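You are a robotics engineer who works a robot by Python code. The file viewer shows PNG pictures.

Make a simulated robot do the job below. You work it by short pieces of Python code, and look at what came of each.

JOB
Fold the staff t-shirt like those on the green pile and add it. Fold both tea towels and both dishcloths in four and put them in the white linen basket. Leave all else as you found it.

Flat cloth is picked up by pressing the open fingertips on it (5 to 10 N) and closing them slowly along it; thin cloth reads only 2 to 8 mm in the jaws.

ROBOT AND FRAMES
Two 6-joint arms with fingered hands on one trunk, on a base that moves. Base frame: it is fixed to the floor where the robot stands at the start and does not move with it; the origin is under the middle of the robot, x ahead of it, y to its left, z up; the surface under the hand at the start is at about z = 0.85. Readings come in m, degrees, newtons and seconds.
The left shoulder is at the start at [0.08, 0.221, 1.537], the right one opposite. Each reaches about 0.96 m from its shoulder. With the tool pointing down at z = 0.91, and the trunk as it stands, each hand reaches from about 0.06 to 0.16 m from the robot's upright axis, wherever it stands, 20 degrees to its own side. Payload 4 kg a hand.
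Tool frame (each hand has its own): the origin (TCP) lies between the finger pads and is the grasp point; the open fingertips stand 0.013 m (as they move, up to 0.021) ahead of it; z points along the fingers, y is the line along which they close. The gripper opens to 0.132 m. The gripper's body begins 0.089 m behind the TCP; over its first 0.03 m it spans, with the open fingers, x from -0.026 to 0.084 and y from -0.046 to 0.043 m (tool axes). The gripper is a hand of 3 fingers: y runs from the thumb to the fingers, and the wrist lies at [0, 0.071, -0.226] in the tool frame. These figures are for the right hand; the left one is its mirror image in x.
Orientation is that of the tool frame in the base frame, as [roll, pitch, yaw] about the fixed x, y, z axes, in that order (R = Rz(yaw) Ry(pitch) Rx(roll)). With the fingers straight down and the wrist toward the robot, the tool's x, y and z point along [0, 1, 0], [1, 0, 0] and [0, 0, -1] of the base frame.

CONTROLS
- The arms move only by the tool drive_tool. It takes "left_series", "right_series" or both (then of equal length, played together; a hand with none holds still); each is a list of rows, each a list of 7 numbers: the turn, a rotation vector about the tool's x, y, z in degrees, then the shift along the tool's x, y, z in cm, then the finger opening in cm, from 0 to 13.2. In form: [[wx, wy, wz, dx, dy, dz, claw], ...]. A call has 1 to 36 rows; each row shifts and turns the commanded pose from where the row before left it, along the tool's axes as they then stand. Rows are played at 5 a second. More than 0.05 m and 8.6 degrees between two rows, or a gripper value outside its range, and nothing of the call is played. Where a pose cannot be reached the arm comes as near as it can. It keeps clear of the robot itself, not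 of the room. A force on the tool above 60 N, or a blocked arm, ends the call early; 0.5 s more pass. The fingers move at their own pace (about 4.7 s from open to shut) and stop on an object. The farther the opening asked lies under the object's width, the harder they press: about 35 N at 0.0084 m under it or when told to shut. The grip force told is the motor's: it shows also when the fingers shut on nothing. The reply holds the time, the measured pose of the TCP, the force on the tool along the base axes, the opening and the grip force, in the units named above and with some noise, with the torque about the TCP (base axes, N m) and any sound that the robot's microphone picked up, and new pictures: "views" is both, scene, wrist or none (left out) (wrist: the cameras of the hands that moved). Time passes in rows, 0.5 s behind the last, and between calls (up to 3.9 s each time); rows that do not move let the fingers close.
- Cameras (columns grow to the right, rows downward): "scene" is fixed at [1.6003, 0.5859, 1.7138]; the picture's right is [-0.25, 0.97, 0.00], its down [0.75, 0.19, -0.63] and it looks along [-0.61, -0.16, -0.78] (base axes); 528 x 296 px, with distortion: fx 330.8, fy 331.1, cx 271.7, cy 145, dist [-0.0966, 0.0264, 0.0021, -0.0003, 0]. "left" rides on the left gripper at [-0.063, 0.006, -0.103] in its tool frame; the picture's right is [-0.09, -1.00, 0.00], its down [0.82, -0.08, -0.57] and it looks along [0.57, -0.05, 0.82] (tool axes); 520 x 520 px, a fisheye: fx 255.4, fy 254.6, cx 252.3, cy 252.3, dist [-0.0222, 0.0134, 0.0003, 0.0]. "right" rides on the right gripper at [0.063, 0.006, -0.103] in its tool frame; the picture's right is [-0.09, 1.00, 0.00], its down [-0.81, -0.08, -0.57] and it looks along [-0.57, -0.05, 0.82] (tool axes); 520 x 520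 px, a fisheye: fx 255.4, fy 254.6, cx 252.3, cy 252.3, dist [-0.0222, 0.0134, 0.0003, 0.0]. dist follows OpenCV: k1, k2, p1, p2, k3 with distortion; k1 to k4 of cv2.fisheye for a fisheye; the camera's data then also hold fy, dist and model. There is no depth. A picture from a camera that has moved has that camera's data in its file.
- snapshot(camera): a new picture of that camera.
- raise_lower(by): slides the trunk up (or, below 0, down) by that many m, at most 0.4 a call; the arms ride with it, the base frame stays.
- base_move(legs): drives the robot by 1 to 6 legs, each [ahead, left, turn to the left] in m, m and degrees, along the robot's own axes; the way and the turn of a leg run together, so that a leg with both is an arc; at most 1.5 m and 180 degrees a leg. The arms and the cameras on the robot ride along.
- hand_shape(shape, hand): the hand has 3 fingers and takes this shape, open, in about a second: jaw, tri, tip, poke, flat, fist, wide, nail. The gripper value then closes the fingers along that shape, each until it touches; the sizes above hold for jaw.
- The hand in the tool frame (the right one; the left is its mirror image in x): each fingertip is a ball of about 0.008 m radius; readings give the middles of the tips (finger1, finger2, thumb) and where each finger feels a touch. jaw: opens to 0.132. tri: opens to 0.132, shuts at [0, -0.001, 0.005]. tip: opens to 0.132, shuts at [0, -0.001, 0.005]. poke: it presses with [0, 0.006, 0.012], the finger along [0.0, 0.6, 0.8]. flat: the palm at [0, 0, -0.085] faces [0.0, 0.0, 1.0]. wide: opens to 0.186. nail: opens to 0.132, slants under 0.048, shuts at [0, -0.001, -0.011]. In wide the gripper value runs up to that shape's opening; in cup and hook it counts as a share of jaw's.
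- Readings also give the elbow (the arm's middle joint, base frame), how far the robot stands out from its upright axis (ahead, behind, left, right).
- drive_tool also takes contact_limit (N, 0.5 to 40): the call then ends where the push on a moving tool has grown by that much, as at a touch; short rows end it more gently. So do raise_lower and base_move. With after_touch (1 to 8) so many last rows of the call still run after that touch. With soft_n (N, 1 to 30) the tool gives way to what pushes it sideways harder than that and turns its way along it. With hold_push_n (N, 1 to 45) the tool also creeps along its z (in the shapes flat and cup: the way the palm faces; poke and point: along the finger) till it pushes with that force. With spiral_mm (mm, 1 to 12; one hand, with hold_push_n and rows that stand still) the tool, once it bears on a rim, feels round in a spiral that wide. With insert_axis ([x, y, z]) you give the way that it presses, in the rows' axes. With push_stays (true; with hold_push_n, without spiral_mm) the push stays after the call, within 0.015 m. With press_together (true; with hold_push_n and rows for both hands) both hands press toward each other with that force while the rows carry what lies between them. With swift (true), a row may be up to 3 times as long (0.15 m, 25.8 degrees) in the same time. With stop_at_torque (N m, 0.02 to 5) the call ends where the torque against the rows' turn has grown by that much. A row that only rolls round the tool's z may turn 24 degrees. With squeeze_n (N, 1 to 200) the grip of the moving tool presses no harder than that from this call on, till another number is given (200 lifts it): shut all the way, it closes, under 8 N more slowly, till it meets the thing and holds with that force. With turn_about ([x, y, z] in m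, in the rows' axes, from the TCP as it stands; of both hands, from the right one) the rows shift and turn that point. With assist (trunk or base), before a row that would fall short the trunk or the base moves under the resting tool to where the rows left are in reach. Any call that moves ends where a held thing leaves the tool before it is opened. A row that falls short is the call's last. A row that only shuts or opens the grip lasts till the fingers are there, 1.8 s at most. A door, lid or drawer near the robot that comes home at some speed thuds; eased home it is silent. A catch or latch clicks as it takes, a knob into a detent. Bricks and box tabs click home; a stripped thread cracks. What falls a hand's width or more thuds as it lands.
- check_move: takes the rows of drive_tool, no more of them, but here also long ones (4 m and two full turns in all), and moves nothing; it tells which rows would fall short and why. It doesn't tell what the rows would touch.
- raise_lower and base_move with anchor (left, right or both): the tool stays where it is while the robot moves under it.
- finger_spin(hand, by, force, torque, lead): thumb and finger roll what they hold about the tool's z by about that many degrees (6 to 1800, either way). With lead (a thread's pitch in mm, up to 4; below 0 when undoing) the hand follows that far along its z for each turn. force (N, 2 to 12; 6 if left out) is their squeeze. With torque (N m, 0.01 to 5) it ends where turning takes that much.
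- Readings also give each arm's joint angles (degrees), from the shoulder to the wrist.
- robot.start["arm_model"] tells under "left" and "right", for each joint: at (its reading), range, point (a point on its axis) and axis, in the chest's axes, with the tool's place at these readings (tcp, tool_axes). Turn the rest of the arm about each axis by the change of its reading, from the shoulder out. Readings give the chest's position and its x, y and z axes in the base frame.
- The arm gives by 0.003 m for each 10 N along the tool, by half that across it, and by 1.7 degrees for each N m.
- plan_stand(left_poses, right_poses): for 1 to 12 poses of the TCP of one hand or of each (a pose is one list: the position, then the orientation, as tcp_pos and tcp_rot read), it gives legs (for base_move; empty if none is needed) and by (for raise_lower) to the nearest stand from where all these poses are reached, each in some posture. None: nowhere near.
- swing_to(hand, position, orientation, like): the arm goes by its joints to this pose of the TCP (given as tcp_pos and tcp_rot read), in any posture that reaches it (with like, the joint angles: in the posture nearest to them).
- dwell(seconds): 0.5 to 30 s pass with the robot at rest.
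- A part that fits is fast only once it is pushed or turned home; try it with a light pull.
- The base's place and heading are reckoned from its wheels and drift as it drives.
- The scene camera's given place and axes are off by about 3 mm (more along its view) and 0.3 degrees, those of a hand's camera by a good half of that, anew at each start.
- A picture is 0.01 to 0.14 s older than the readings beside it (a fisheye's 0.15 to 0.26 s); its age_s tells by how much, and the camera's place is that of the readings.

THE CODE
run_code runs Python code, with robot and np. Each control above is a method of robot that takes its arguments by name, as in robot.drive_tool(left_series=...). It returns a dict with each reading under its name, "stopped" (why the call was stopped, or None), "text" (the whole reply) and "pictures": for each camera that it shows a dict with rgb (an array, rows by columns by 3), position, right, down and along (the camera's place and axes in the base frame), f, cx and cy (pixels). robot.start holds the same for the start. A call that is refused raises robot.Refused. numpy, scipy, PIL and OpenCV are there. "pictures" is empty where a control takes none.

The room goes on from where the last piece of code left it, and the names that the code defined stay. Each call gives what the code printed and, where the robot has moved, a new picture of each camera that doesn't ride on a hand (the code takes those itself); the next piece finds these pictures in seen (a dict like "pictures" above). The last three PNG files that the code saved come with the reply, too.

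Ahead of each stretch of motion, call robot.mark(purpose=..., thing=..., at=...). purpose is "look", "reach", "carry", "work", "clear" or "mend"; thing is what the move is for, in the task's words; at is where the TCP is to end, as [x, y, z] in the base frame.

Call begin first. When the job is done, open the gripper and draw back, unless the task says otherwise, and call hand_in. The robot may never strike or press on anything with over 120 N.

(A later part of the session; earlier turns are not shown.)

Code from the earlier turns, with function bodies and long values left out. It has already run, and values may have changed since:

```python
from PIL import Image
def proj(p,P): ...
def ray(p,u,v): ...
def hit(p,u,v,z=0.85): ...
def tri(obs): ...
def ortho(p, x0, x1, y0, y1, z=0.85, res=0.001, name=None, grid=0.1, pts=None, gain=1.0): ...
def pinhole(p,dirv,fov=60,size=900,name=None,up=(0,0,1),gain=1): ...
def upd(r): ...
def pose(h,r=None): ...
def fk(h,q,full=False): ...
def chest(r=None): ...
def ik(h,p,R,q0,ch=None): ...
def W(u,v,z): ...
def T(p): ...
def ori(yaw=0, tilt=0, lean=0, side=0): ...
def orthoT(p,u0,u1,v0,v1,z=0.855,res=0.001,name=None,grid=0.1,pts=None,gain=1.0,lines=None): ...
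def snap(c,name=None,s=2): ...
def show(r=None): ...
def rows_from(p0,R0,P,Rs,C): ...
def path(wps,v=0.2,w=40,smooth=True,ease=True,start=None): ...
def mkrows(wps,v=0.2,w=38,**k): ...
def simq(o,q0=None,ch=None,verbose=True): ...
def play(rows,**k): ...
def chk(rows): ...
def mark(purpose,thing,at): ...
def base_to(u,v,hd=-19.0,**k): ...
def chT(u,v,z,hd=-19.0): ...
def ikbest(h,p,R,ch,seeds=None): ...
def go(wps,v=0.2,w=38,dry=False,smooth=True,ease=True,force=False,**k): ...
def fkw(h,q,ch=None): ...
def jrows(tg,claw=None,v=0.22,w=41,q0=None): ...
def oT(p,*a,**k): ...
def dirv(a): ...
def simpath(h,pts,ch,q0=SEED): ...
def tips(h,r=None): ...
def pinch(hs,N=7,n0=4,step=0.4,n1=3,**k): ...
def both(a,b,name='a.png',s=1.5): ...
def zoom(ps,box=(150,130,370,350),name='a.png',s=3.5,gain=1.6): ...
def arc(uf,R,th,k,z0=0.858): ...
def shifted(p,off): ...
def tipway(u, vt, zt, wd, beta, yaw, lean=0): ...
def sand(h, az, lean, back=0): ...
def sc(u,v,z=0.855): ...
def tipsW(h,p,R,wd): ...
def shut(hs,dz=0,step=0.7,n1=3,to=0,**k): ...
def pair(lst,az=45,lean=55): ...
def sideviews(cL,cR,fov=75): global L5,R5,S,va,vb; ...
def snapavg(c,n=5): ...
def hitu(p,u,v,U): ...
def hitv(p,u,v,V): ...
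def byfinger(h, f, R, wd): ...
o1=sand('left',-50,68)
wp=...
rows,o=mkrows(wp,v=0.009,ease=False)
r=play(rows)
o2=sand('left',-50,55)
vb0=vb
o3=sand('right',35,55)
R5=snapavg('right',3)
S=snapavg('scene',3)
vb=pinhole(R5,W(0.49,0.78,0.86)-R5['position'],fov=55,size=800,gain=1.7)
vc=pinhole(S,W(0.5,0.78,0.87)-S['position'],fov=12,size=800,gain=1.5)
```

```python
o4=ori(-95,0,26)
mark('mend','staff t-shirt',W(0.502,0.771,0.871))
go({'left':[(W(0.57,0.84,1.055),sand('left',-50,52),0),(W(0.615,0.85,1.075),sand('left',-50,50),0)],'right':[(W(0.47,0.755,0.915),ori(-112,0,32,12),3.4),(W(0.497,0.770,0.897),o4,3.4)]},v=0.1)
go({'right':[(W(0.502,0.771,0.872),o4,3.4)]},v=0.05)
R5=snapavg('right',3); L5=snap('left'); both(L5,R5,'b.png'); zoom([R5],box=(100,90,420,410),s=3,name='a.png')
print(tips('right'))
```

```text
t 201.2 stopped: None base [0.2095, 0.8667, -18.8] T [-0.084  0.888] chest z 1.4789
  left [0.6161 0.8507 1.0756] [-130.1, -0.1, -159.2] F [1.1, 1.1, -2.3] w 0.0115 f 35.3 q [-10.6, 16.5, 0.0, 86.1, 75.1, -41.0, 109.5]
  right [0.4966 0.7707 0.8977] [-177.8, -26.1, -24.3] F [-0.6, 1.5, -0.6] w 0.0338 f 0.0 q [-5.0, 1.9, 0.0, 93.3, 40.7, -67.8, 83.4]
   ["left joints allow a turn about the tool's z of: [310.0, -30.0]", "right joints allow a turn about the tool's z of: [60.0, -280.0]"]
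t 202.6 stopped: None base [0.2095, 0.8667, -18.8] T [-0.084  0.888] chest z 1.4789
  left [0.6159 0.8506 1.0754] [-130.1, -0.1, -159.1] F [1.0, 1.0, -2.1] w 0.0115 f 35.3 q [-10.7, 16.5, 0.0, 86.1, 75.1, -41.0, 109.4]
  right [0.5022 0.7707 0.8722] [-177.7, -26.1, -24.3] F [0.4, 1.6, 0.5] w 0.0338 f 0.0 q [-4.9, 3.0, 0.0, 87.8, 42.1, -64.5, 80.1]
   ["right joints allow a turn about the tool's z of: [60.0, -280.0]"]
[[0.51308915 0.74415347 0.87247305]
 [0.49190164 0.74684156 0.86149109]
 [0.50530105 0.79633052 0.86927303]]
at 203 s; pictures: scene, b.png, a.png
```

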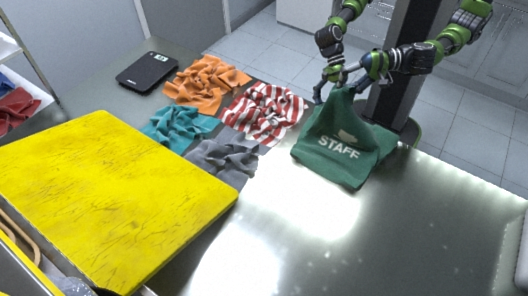

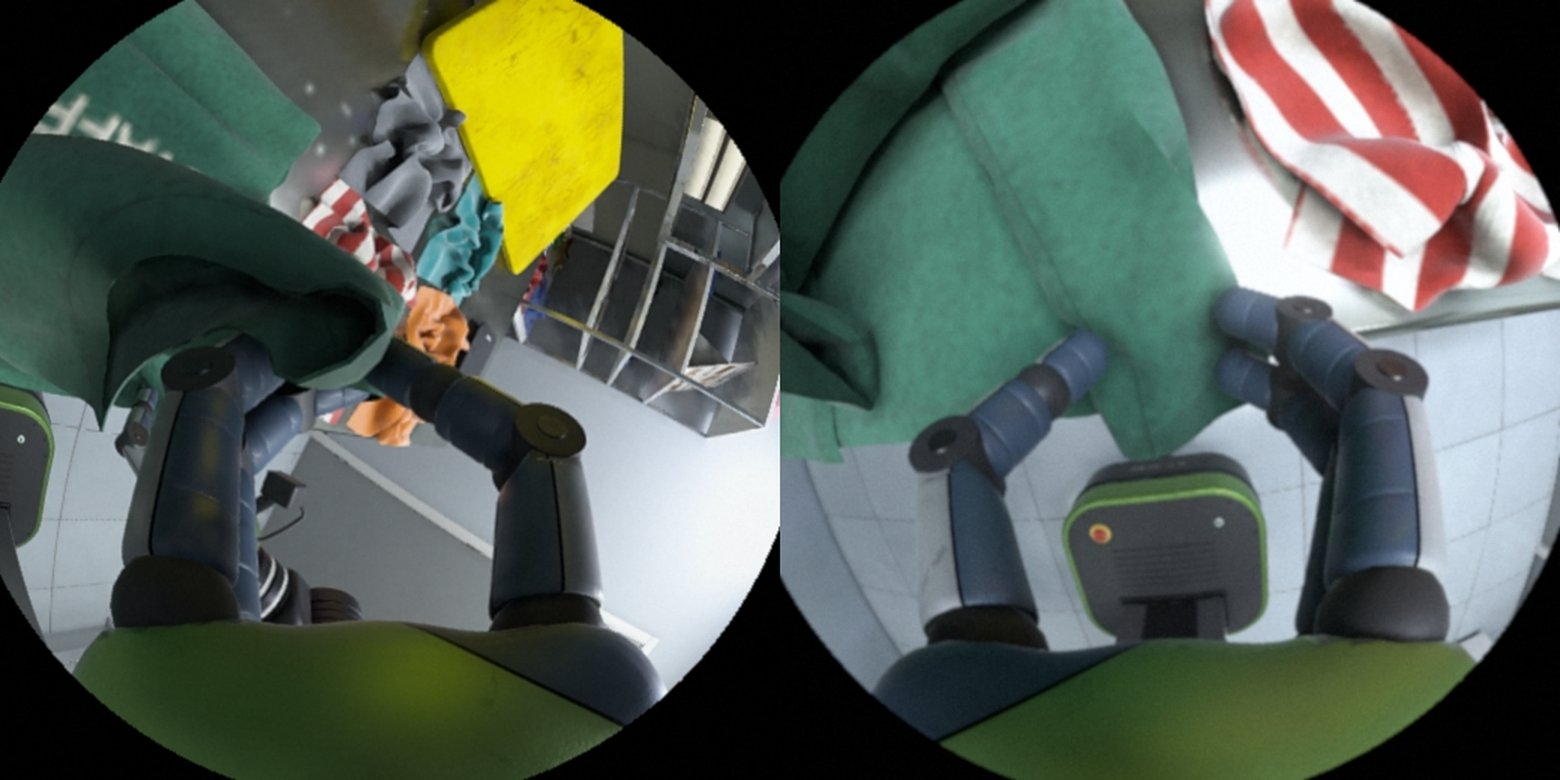

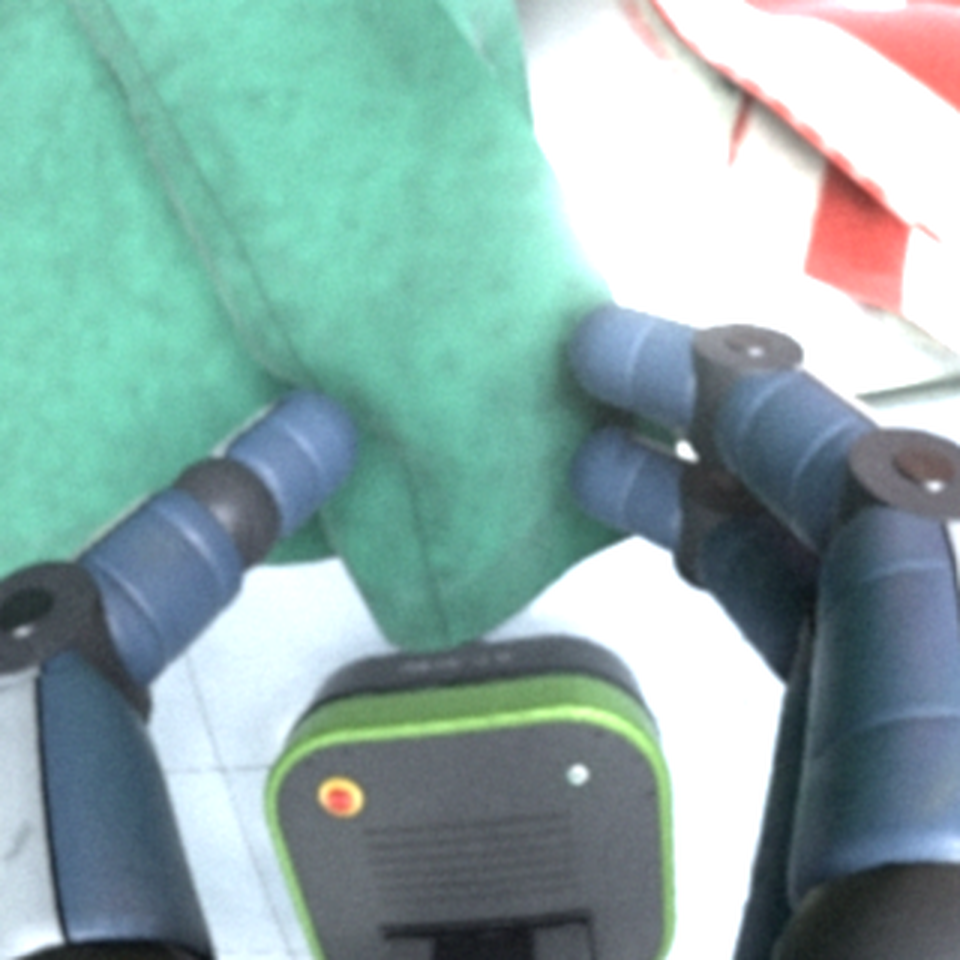

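```python
rows,o=mkrows({'right':[(W(0.502,0.778,0.8705),o4,0)]},v=0.005,ease=False); rows['right']+=[[0,0,0,0,0,0,0]]*3
r=play(rows); show(r)
R5=snap('right'); Ra=R5
go({'right':[(W(0.503,0.795,0.895),o4,0),(W(0.506,0.83,0.895),o4,0),(W(0.508,0.858,0.876),o4,0)]},v=0.06)
R5=snapavg('right',3); both(Ra,R5,'b.png')
orthoT(R5,0.42,0.65,0.68,0.95,z=0.856,res=0.0003,grid=0.05,name='a.png',gain=1.4);
```

```text
t 209.7 stopped: None base [0.2095, 0.8667, -18.8] T [-0.084  0.888] chest z 1.4789
  left [0.6158 0.8505 1.0754] [-130.1, -0.1, -159.1] F [1.0, 0.9, -2.5] w 0.0115 f 34.8 q [-10.7, 16.5, 0.0, 86.1, 75.1, -41.0, 109.4]
  right [0.5019 0.7777 0.8705] [-177.3, -25.7, -25.0] F [-0.4, 1.0, 1.2] w 0.0127 f 35.5 q [-5.8, 3.2, 0.0, 87.3, 42.0, -63.6, 81.4]
   ['left_mean force: [1.14, 1.0, -2.41]', 'right_mean force: [-0.33, 1.07, 1.36]', "right joints allow a turn about the tool's z of: [50.0, -280.0]"]
t 212.5 stopped: None base [0.2095, 0.8666, -18.8] T [-0.084  0.888] chest z 1.479
  left [0.6157 0.8507 1.0755] [-130.0, -0.1, -159.2] F [1.4, 0.8, -2.2] w 0.0115 f 34.7 q [-10.7, 16.5, 0.0, 86.1, 75.1, -41.0, 109.4]
  right [0.5077 0.8583 0.8763] [-177.8, -26.0, -24.3] F [0.4, 0.6, 1.7] w 0.0127 f 35.6 q [-16.8, 6.5, 0.0, 84.3, 36.7, -57.1, 90.8]
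   ["right joints allow a turn about the tool's z of: [50.0, -300.0]"]
at 213 s; pictures: scene, b.png, a.png
```

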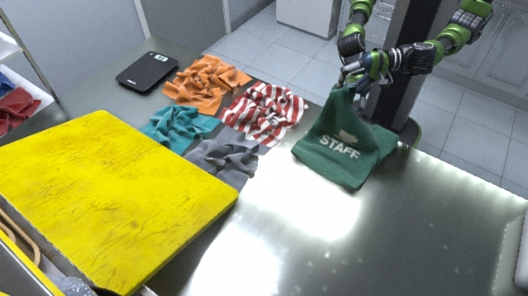

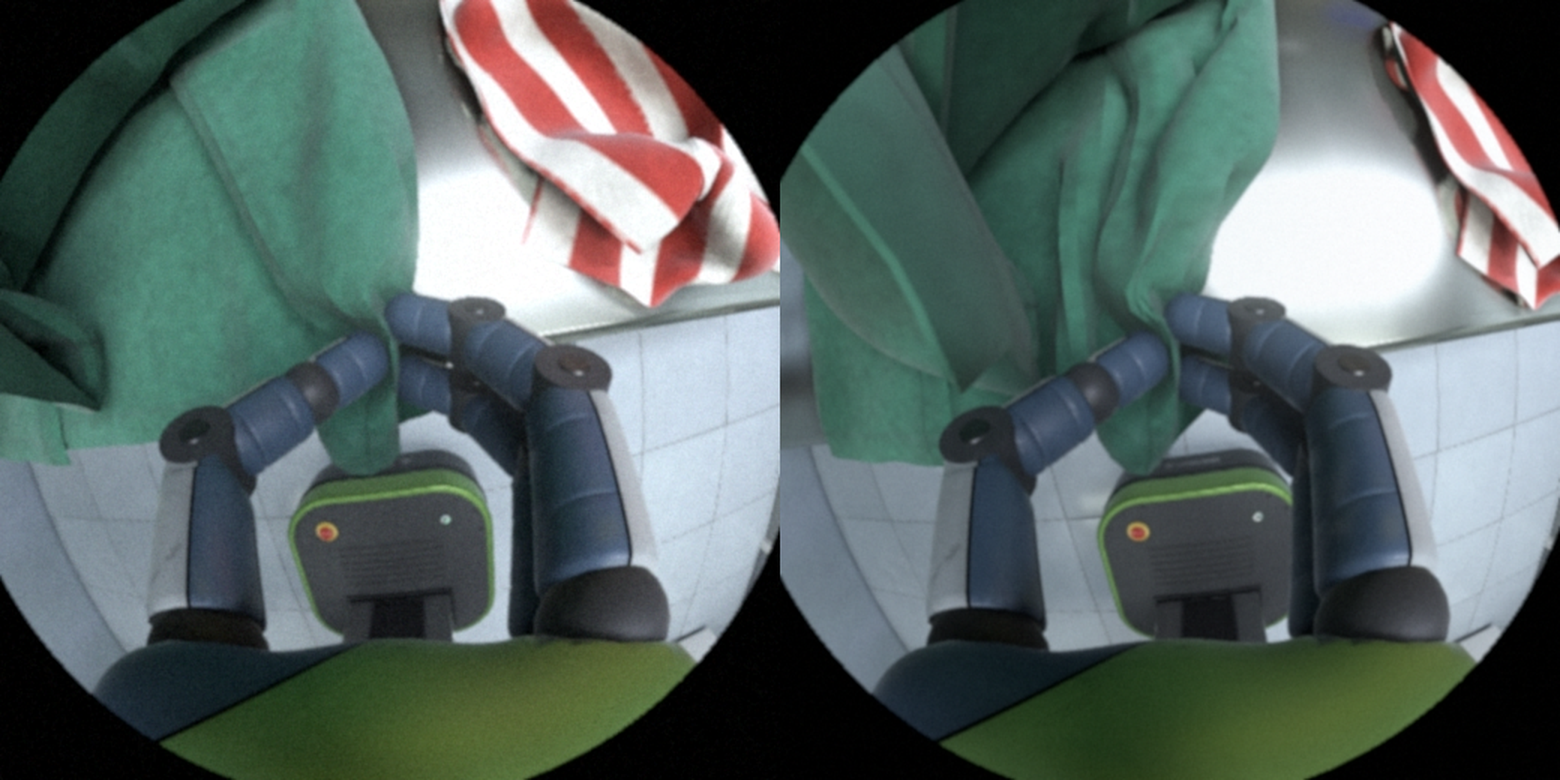

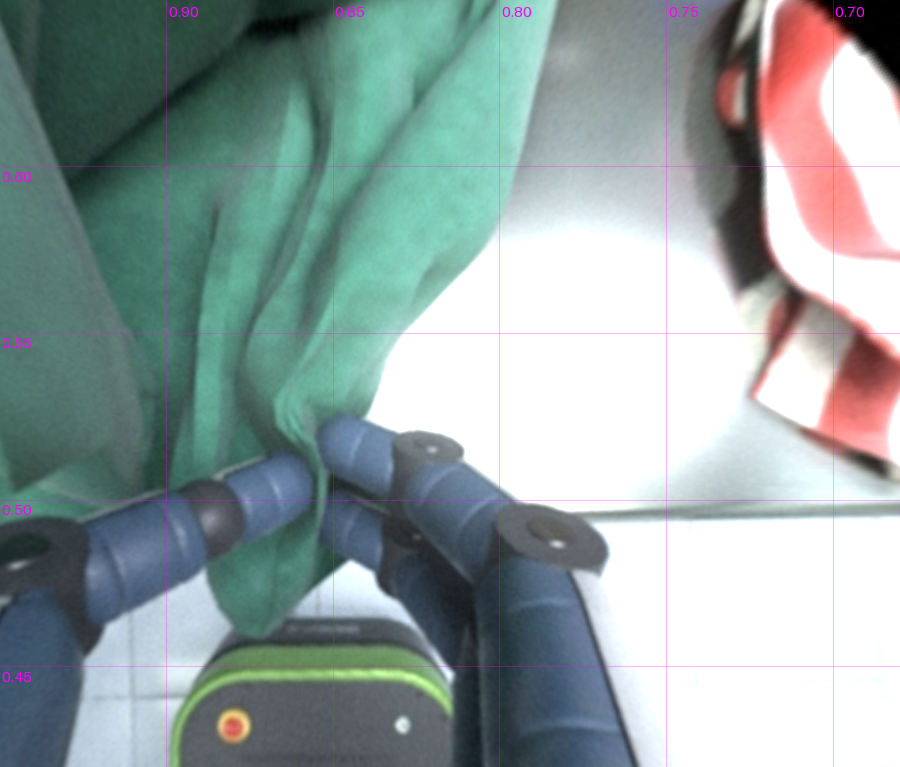

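```python
go({'right':[(W(0.505,0.826,0.874),o4,0)]},v=0.05)
go({'right':[(W(0.505,0.826,0.876),o4,1.5),(W(0.503,0.824,0.884),o4,3.2),(W(0.49,0.81,0.925),o4,3.6)]},v=[0.004,0.012,0.08],ease=False)
R5=snapavg('right',3); L5=snap('left'); both(L5,R5,'b.png')
orthoT(R5,0.42,0.72,0.68,1.0,z=0.858,res=0.0004,grid=0.05,name='a.png',gain=1.4);
```

```text
t 218.6 stopped: None base [0.2095, 0.8667, -18.8] T [-0.084  0.888] chest z 1.4789
  left [0.6159 0.8507 1.0754] [-130.1, -0.1, -159.1] F [1.4, 1.2, -2.4] w 0.0115 f 34.8 q [-10.7, 16.5, 0.0, 86.1, 75.1, -41.0, 109.4]
  right [0.5051 0.8258 0.8729] [-177.2, -25.6, -25.0] F [0.5, 1.5, -0.6] w 0.0125 f 34.9 q [-12.4, 4.9, 0.0, 85.7, 39.2, -59.5, 87.1]
   ["right joints allow a turn about the tool's z of: [50.0, -290.0]"]
t 221.4 stopped: None base [0.2095, 0.8667, -18.8] T [-0.084  0.888] chest z 1.4789
  left [0.6157 0.8506 1.0754] [-130.1, -0.1, -159.1] F [1.3, 0.8, -2.2] w 0.0115 f 34.6 q [-10.7, 16.5, 0.0, 86.1, 75.1, -41.0, 109.4]
  right [0.4896 0.8103 0.9246] [-177.7, -25.8, -24.3] F [0.5, 0.9, -1.7] w 0.035 f 0.1 q [-10.7, 1.9, 0.0, 97.9, 37.1, -67.9, 91.4]
   ["right joints allow a turn about the tool's z of: [60.0, -100.0]"]
at 222 s; pictures: scene, b.png, a.png
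```

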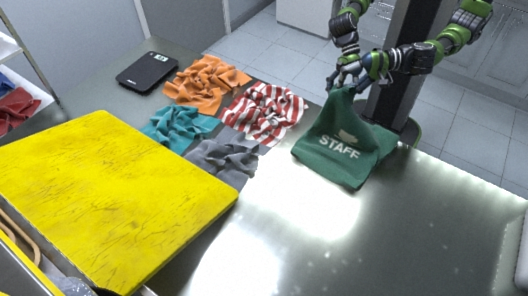

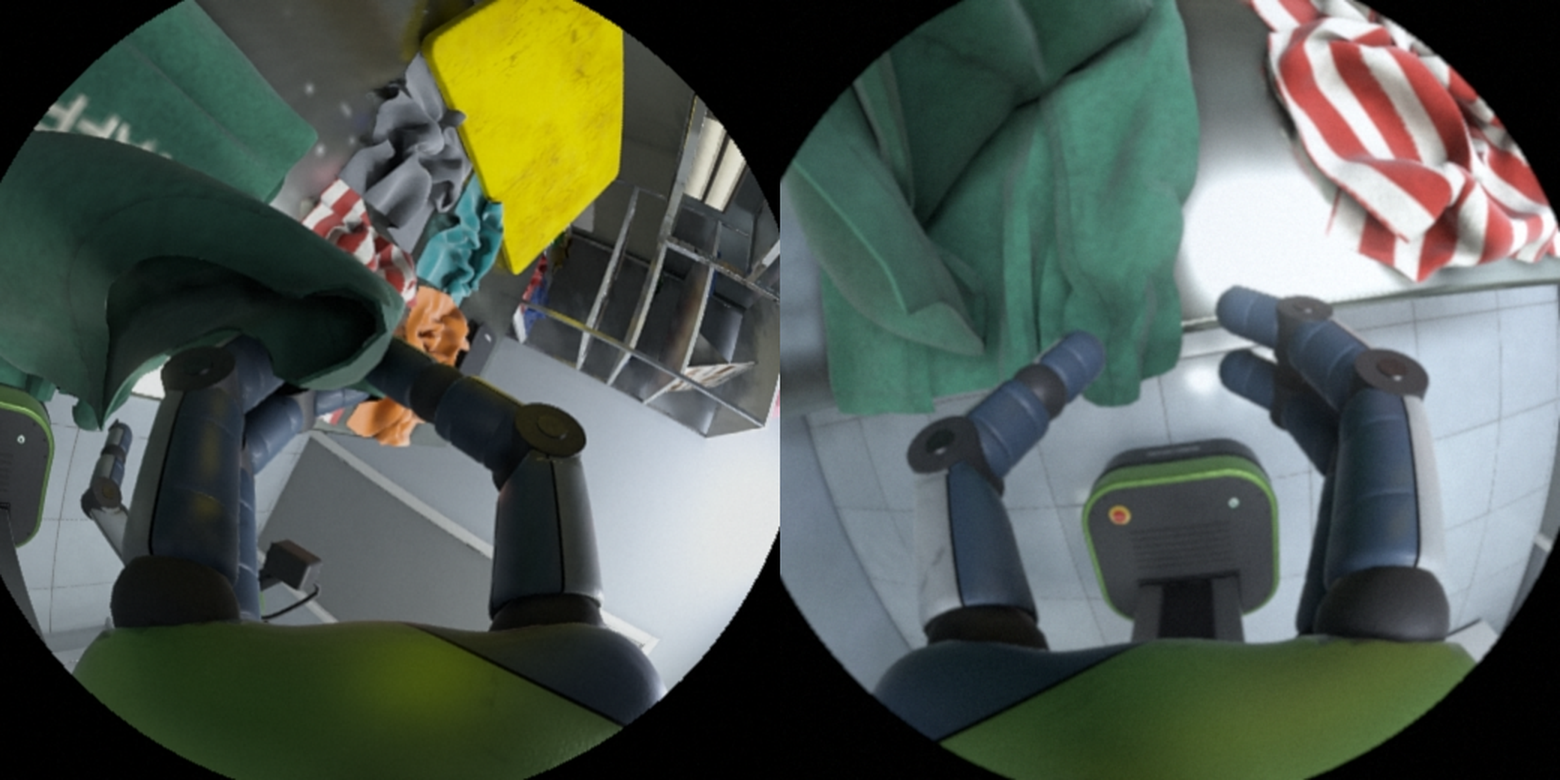

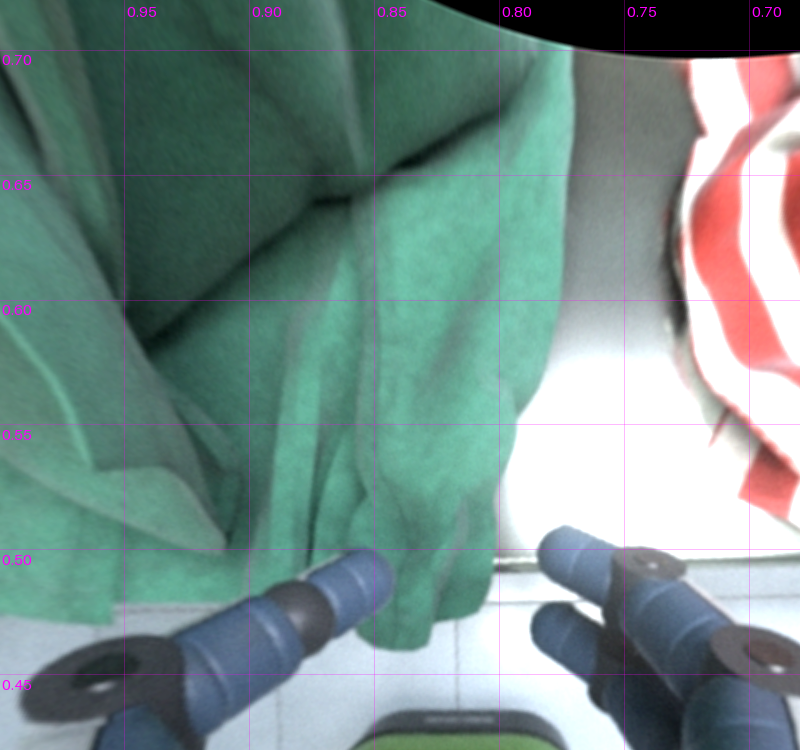

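```python
mark('mend','staff t-shirt',W(0.455,0.818,0.872))
go({'right':[(W(0.42,0.74,0.92),ori(-115,0,38,18),6),(W(0.385,0.70,0.88),sand('right',45,58),9),(W(0.37,0.70,0.86),sand('right',45,62),10),(W(0.365,0.70,0.85),sand('right',45,64),10)],
    'left':[(W(0.585,0.85,1.06),sand('left',-50,52),0),(W(0.53,0.85,1.01),sand('left',-50,56),0),(W(0.475,0.835,0.93),sand('left',-50,62),0),(W(0.455,0.818,0.874),sand('left',-50,66),0)]},v=0.11)
sideviews(W(0.52,0.90,0.87),W(0.54,0.80,0.87),fov=60)
orthoT(S,0.35,0.85,0.6,1.2,res=0.0006,grid=0.05,name='c.png',z=0.865,gain=1.3);
```

```text
t 226.5 stopped: None base [0.2095, 0.8667, -18.8] T [-0.084  0.888] chest z 1.4789
  left [0.4545 0.8168 0.8737] [-114.1, -0.3, -158.9] F [2.1, 0.8, -2.0] w 0.0115 f 35.1 q [-20.1, 1.5, 0.0, 58.6, 144.0, -54.0, 32.3]
  right [0.3655 0.6993 0.8494] [-116.2, -0.3, -64.1] F [0.4, 1.6, -3.0] w 0.1003 f 0.0 q [33.0, -9.6, 0.0, 66.9, 108.1, -87.8, 55.1]
   ["left joints allow a turn about the tool's z of: [310.0, -20.0]", "right joints allow a turn about the tool's z of: [80.0, -240.0]"]
at 227 s; pictures: scene, b.png, a.png, c.png
```

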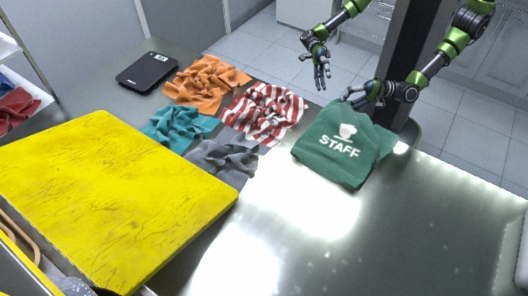

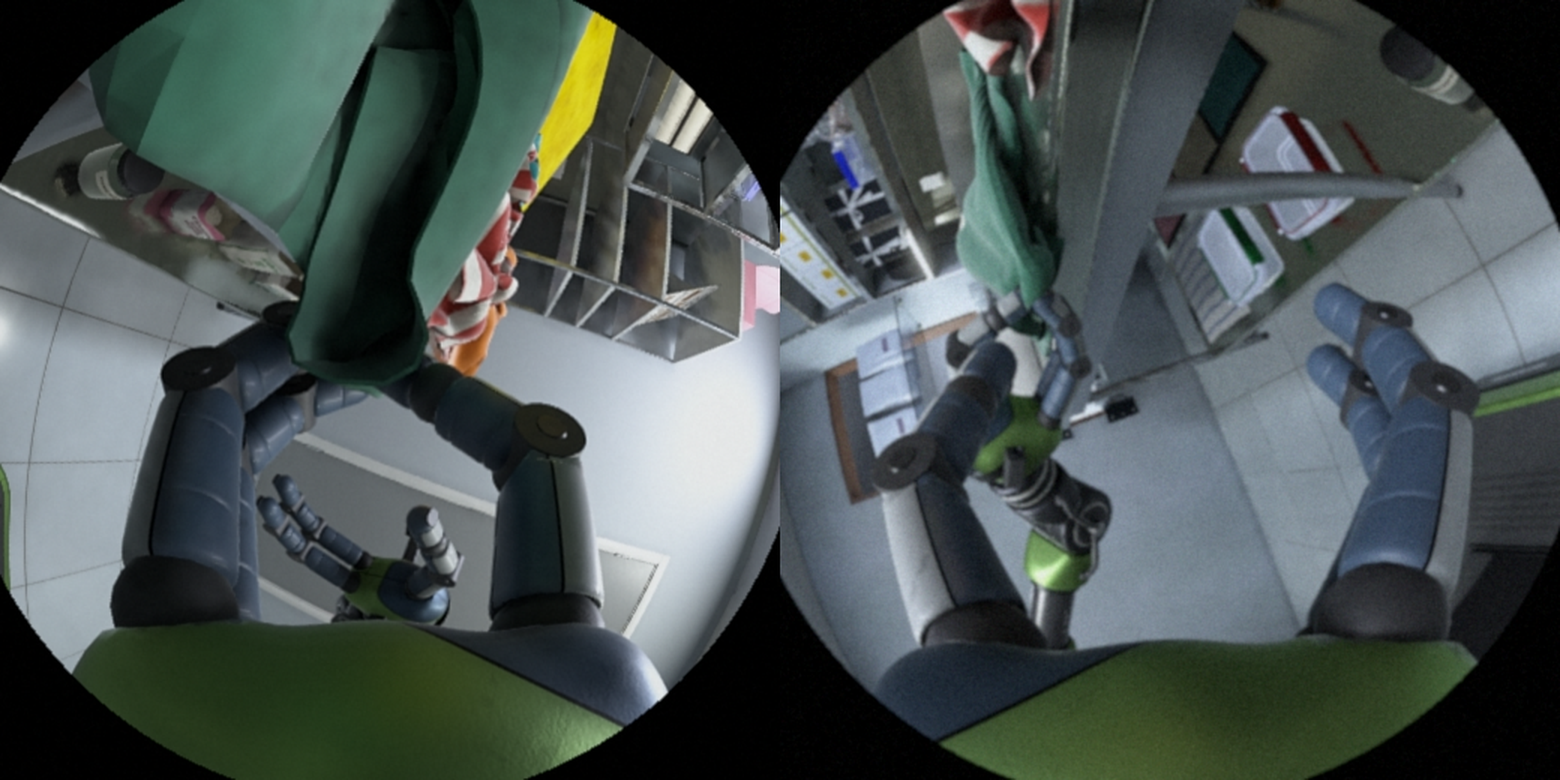

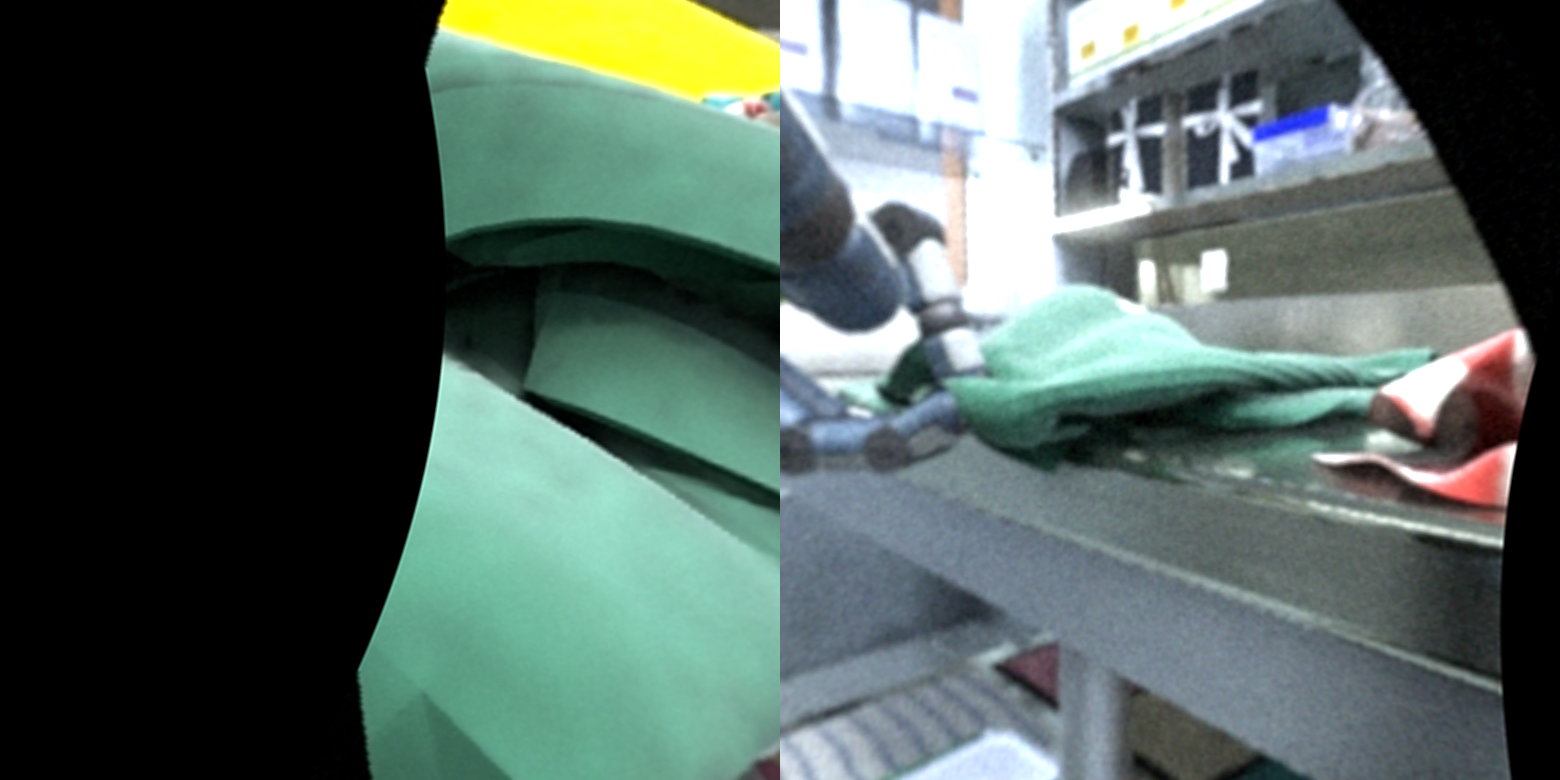

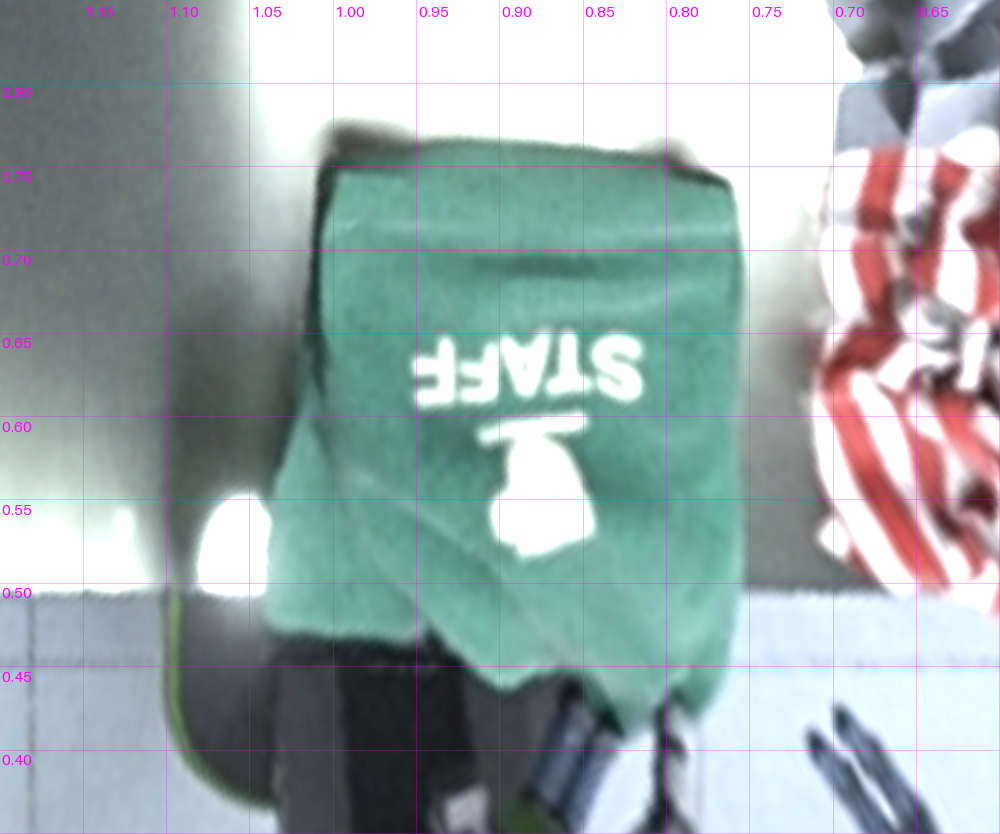

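```python
o5=sand('right',55,62)
wp={'right':[(W(0.425,0.735,0.862),o5,7.5),(W(0.462,0.779,0.866),o5,6.5)]}
print(tips('left')); print(np.round([T(x) for x in tipsW('right',*wp['right'][-1])],3).tolist())
mark('mend','staff t-shirt',wp['right'][-1][0])
go(wp,v=[0.1,0.06])
sideviews(W(0.47,0.82,0.87),W(0.47,0.80,0.87),fov=60)
```

```text
[[0.46233479 0.82547963 0.8658251 ]
 [0.44424016 0.81032415 0.86531931]
 [0.45451914 0.81730978 0.87717188]]
[[0.463, 0.76, 0.828], [0.443, 0.773, 0.828], [0.475, 0.798, 0.9]]
t 229.8 stopped: None base [0.2095, 0.8667, -18.8] T [-0.084  0.888] chest z 1.4789
  left [0.4548 0.817  0.8737] [-114.1, -0.3, -158.8] F [2.2, 0.9, -2.3] w 0.0115 f 34.8 q [-20.1, 1.4, 0.0, 58.8, 144.0, -54.0, 32.3]
  right [0.462  0.7791 0.867 ] [-117.8, 0.0, -53.9] F [0.9, 1.0, -3.4] w 0.0643 f 0.0 q [13.2, 3.0, 0.0, 58.7, 111.4, -77.5, 56.9]
   ["right joints allow a turn about the tool's z of: [70.0, -250.0]"]
at 230 s; pictures: scene, b.png, a.png
```

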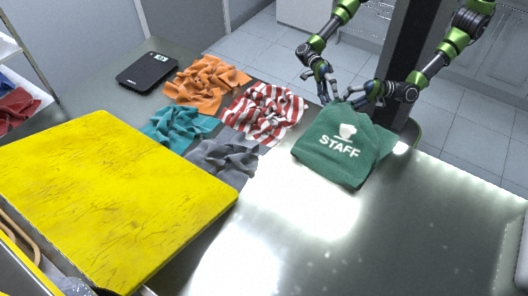

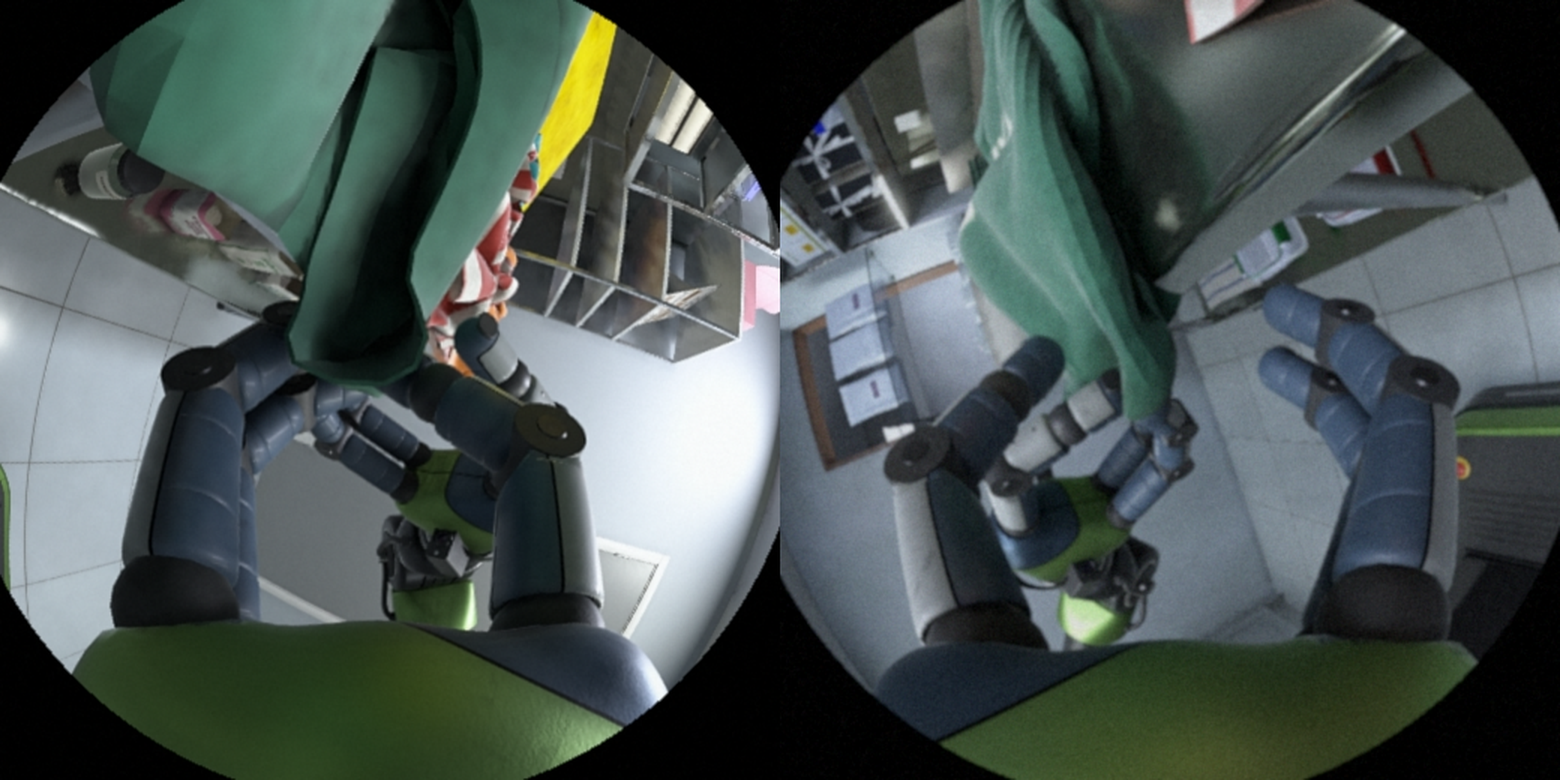

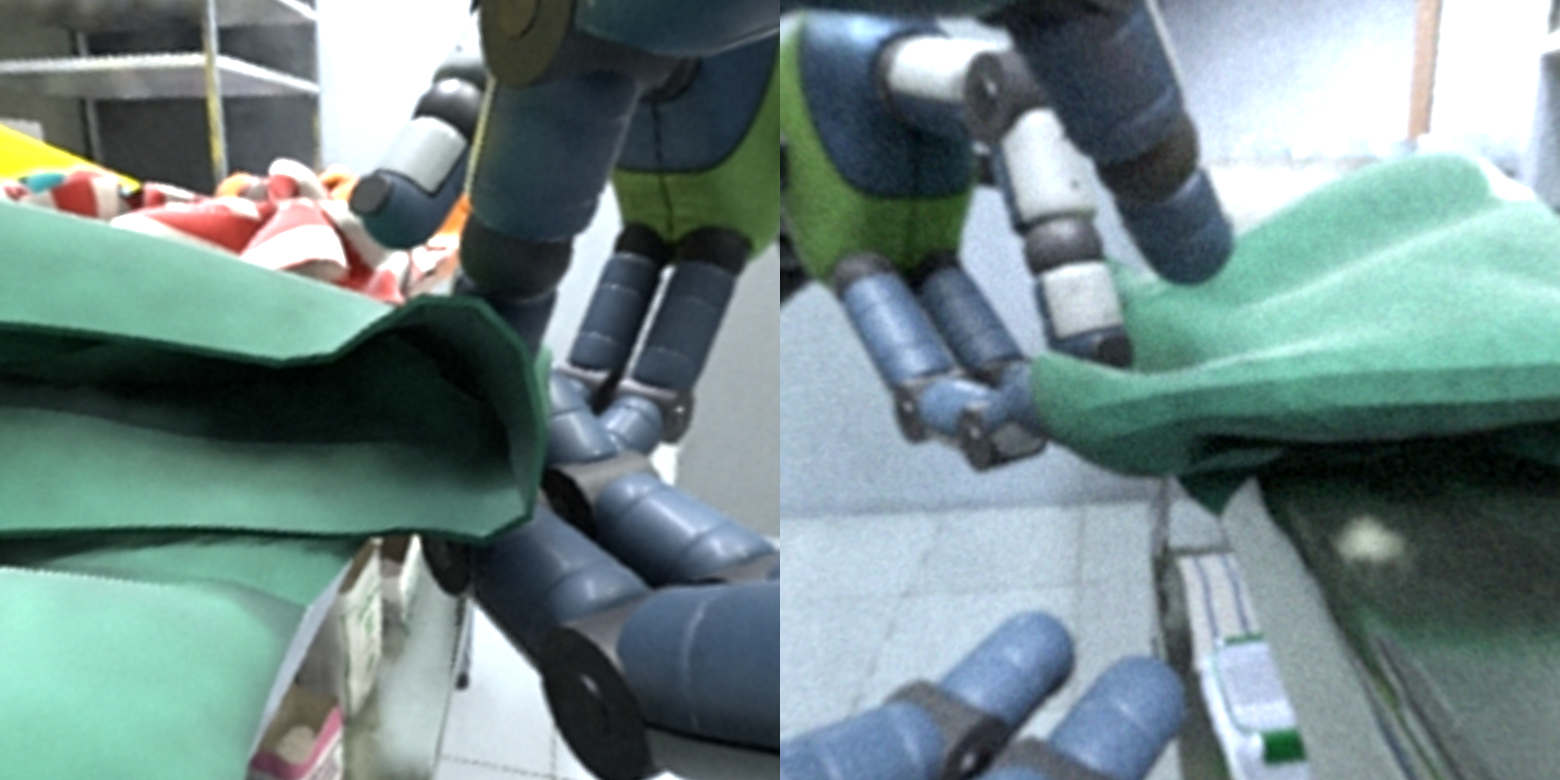

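```python
rows,o=mkrows({'right':[(W(0.468,0.788,0.869),o5,4.5),(W(0.473,0.791,0.873),o5,2.0),(W(0.474,0.791,0.874),o5,0)]},v=[0.02,0.008,0.002],ease=False,smooth=False); rows['right']+=[[0,0,0,0,0,0,0]]*3
r=play(rows); show(r)
sideviews(W(0.47,0.82,0.87),W(0.47,0.80,0.87),fov=60)
```

```text
t 237.0 stopped: None base [0.2095, 0.8667, -18.8] T [-0.084  0.888] chest z 1.4789
  left [0.455  0.8167 0.8739] [-114.1, -0.4, -158.9] F [1.8, 0.1, -0.7] w 0.0113 f 34.6 q [-20.1, 1.4, 0.0, 58.8, 144.0, -54.0, 32.3]
  right [0.4732 0.7909 0.8745] [-117.8, 0.0, -54.0] F [0.0, 1.6, -4.2] w 0.0144 f 34.5 q [10.9, 3.5, 0.0, 59.5, 112.4, -75.1, 57.4]
   ['left_mean force: [1.91, 0.01, -1.11]', 'right_mean force: [0.06, 2.37, -3.76]', "right joints allow a turn about the tool's z of: [70.0, -260.0]"]
at 237 s; pictures: scene, b.png, a.png
```

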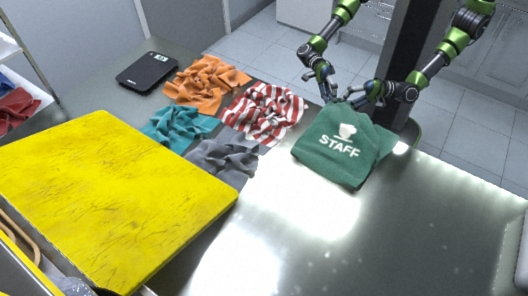

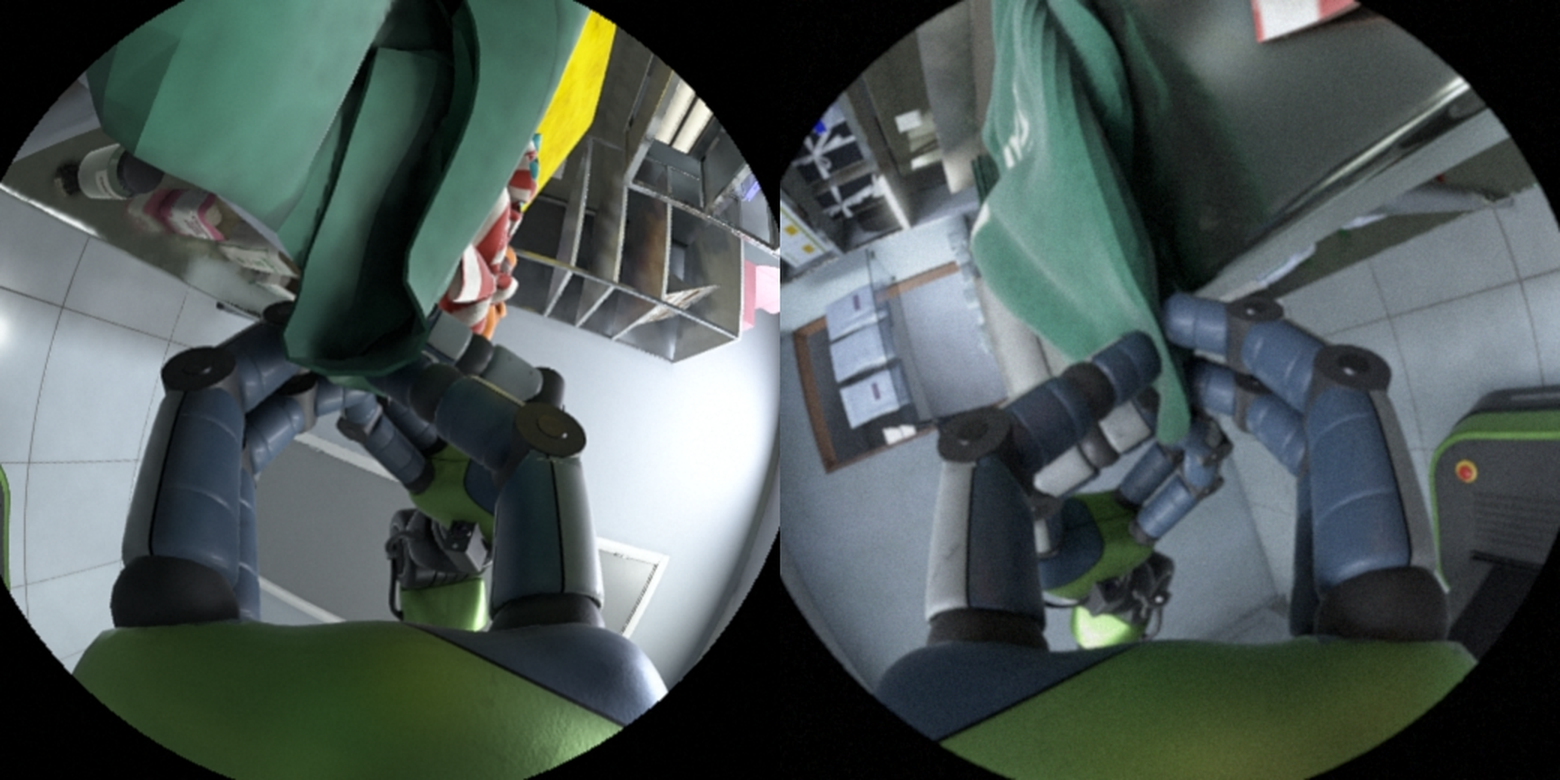

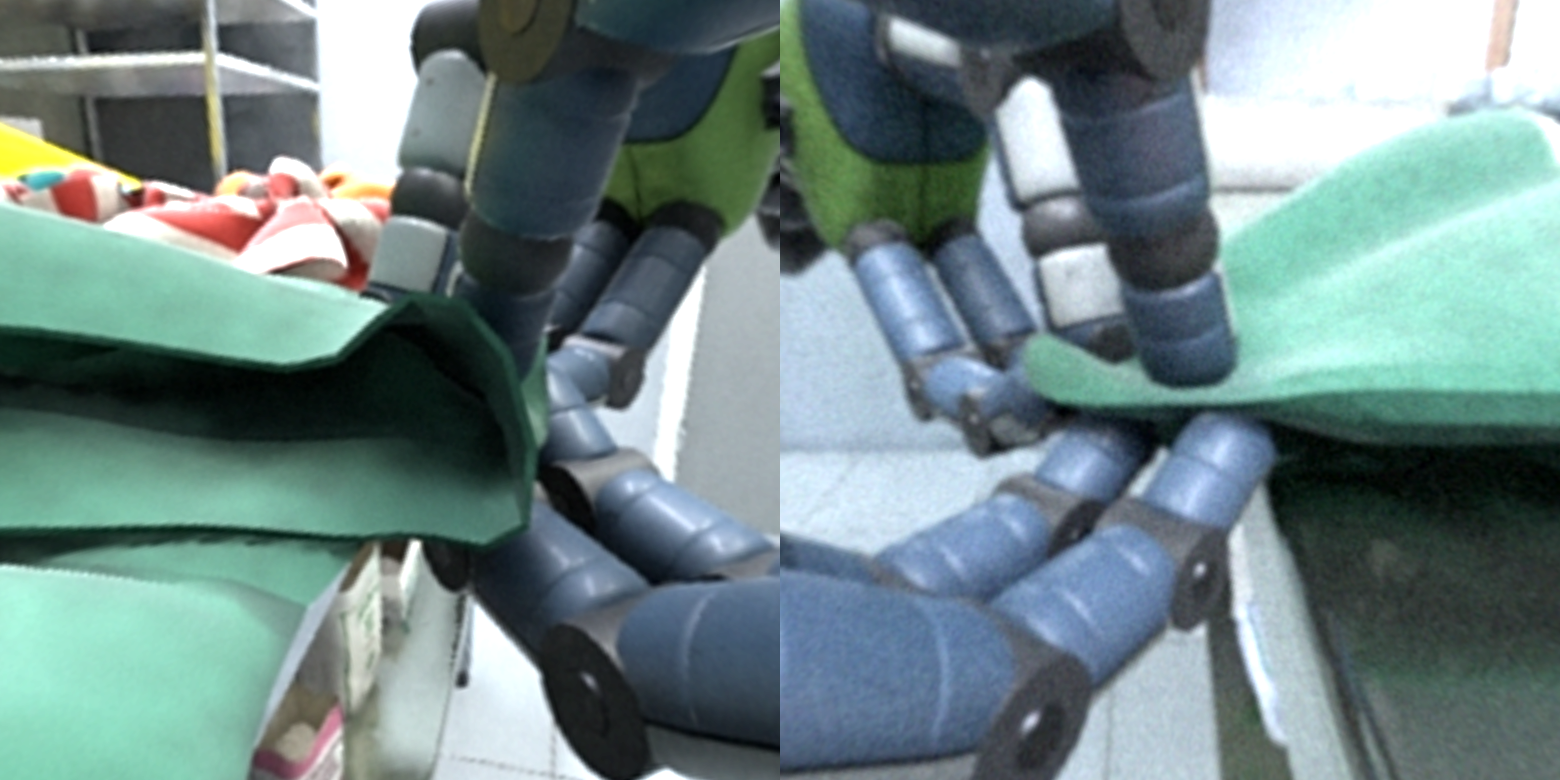

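```python
pl,Rl=pose('left')
go({'left':[(W(0.452,0.822,0.873),Rl,2.2),(W(0.425,0.858,0.873),Rl,4.5)]},v=[0.006,0.05],ease=False)
go({'left':[(W(0.41,0.93,0.89),sand('left',-48,64),6),(W(0.41,0.99,0.915),sand('left',-45,62),6)],'right':[(W(0.485,0.80,0.96),sand('right',52,58),0),(W(0.545,0.83,1.05),sand('right',48,52),0)]},v=0.11)
sideviews(W(0.54,0.91,0.91),W(0.56,0.88,0.90),fov=70)
vc=pinhole(S,W(0.58,0.88,0.9)-S['position'],fov=24,size=900,gain=1.5,name='c.png')
```

```text
t 239.8 stopped: None base [0.2095, 0.8667, -18.8] T [-0.084  0.888] chest z 1.4789
  left [0.4248 0.8586 0.8724] [-114.1, -0.3, -158.8] F [1.4, 0.5, -2.1] w 0.0442 f 0.0 q [-14.3, -5.0, 0.0, 65.5, 138.3, -56.8, 37.3]
  right [0.4728 0.791  0.8752] [-117.8, 0.0, -54.0] F [0.3, 1.4, -3.5] w 0.0144 f 34.4 q [10.9, 3.5, 0.0, 59.6, 112.4, -75.1, 57.5]
   ["left joints allow a turn about the tool's z of: [270.0, -30.0]"]
t 243.0 stopped: None base [0.2095, 0.8667, -18.8] T [-0.084  0.888] chest z 1.4789
  left [0.4103 0.99   0.9153] [-117.7, 0.1, -154.2] F [2.0, 0.6, -2.2] w 0.059 f 0.0 q [10.6, -14.7, 0.0, 85.5, 115.4, -63.3, 60.6]
  right [0.5455 0.8303 1.0498] [-128.1, -0.1, -61.2] F [0.5, 1.1, -3.0] w 0.0142 f 34.5 q [0.0, 2.8, 0.0, 98.2, 82.8, -48.4, 102.8]
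   ["left joints allow a turn about the tool's z of: [360.0, -110.0]", "right joints allow a turn about the tool's z of: [40.0, -300.0]"]
at 244 s; pictures: scene, b.png, a.png, c.png
```

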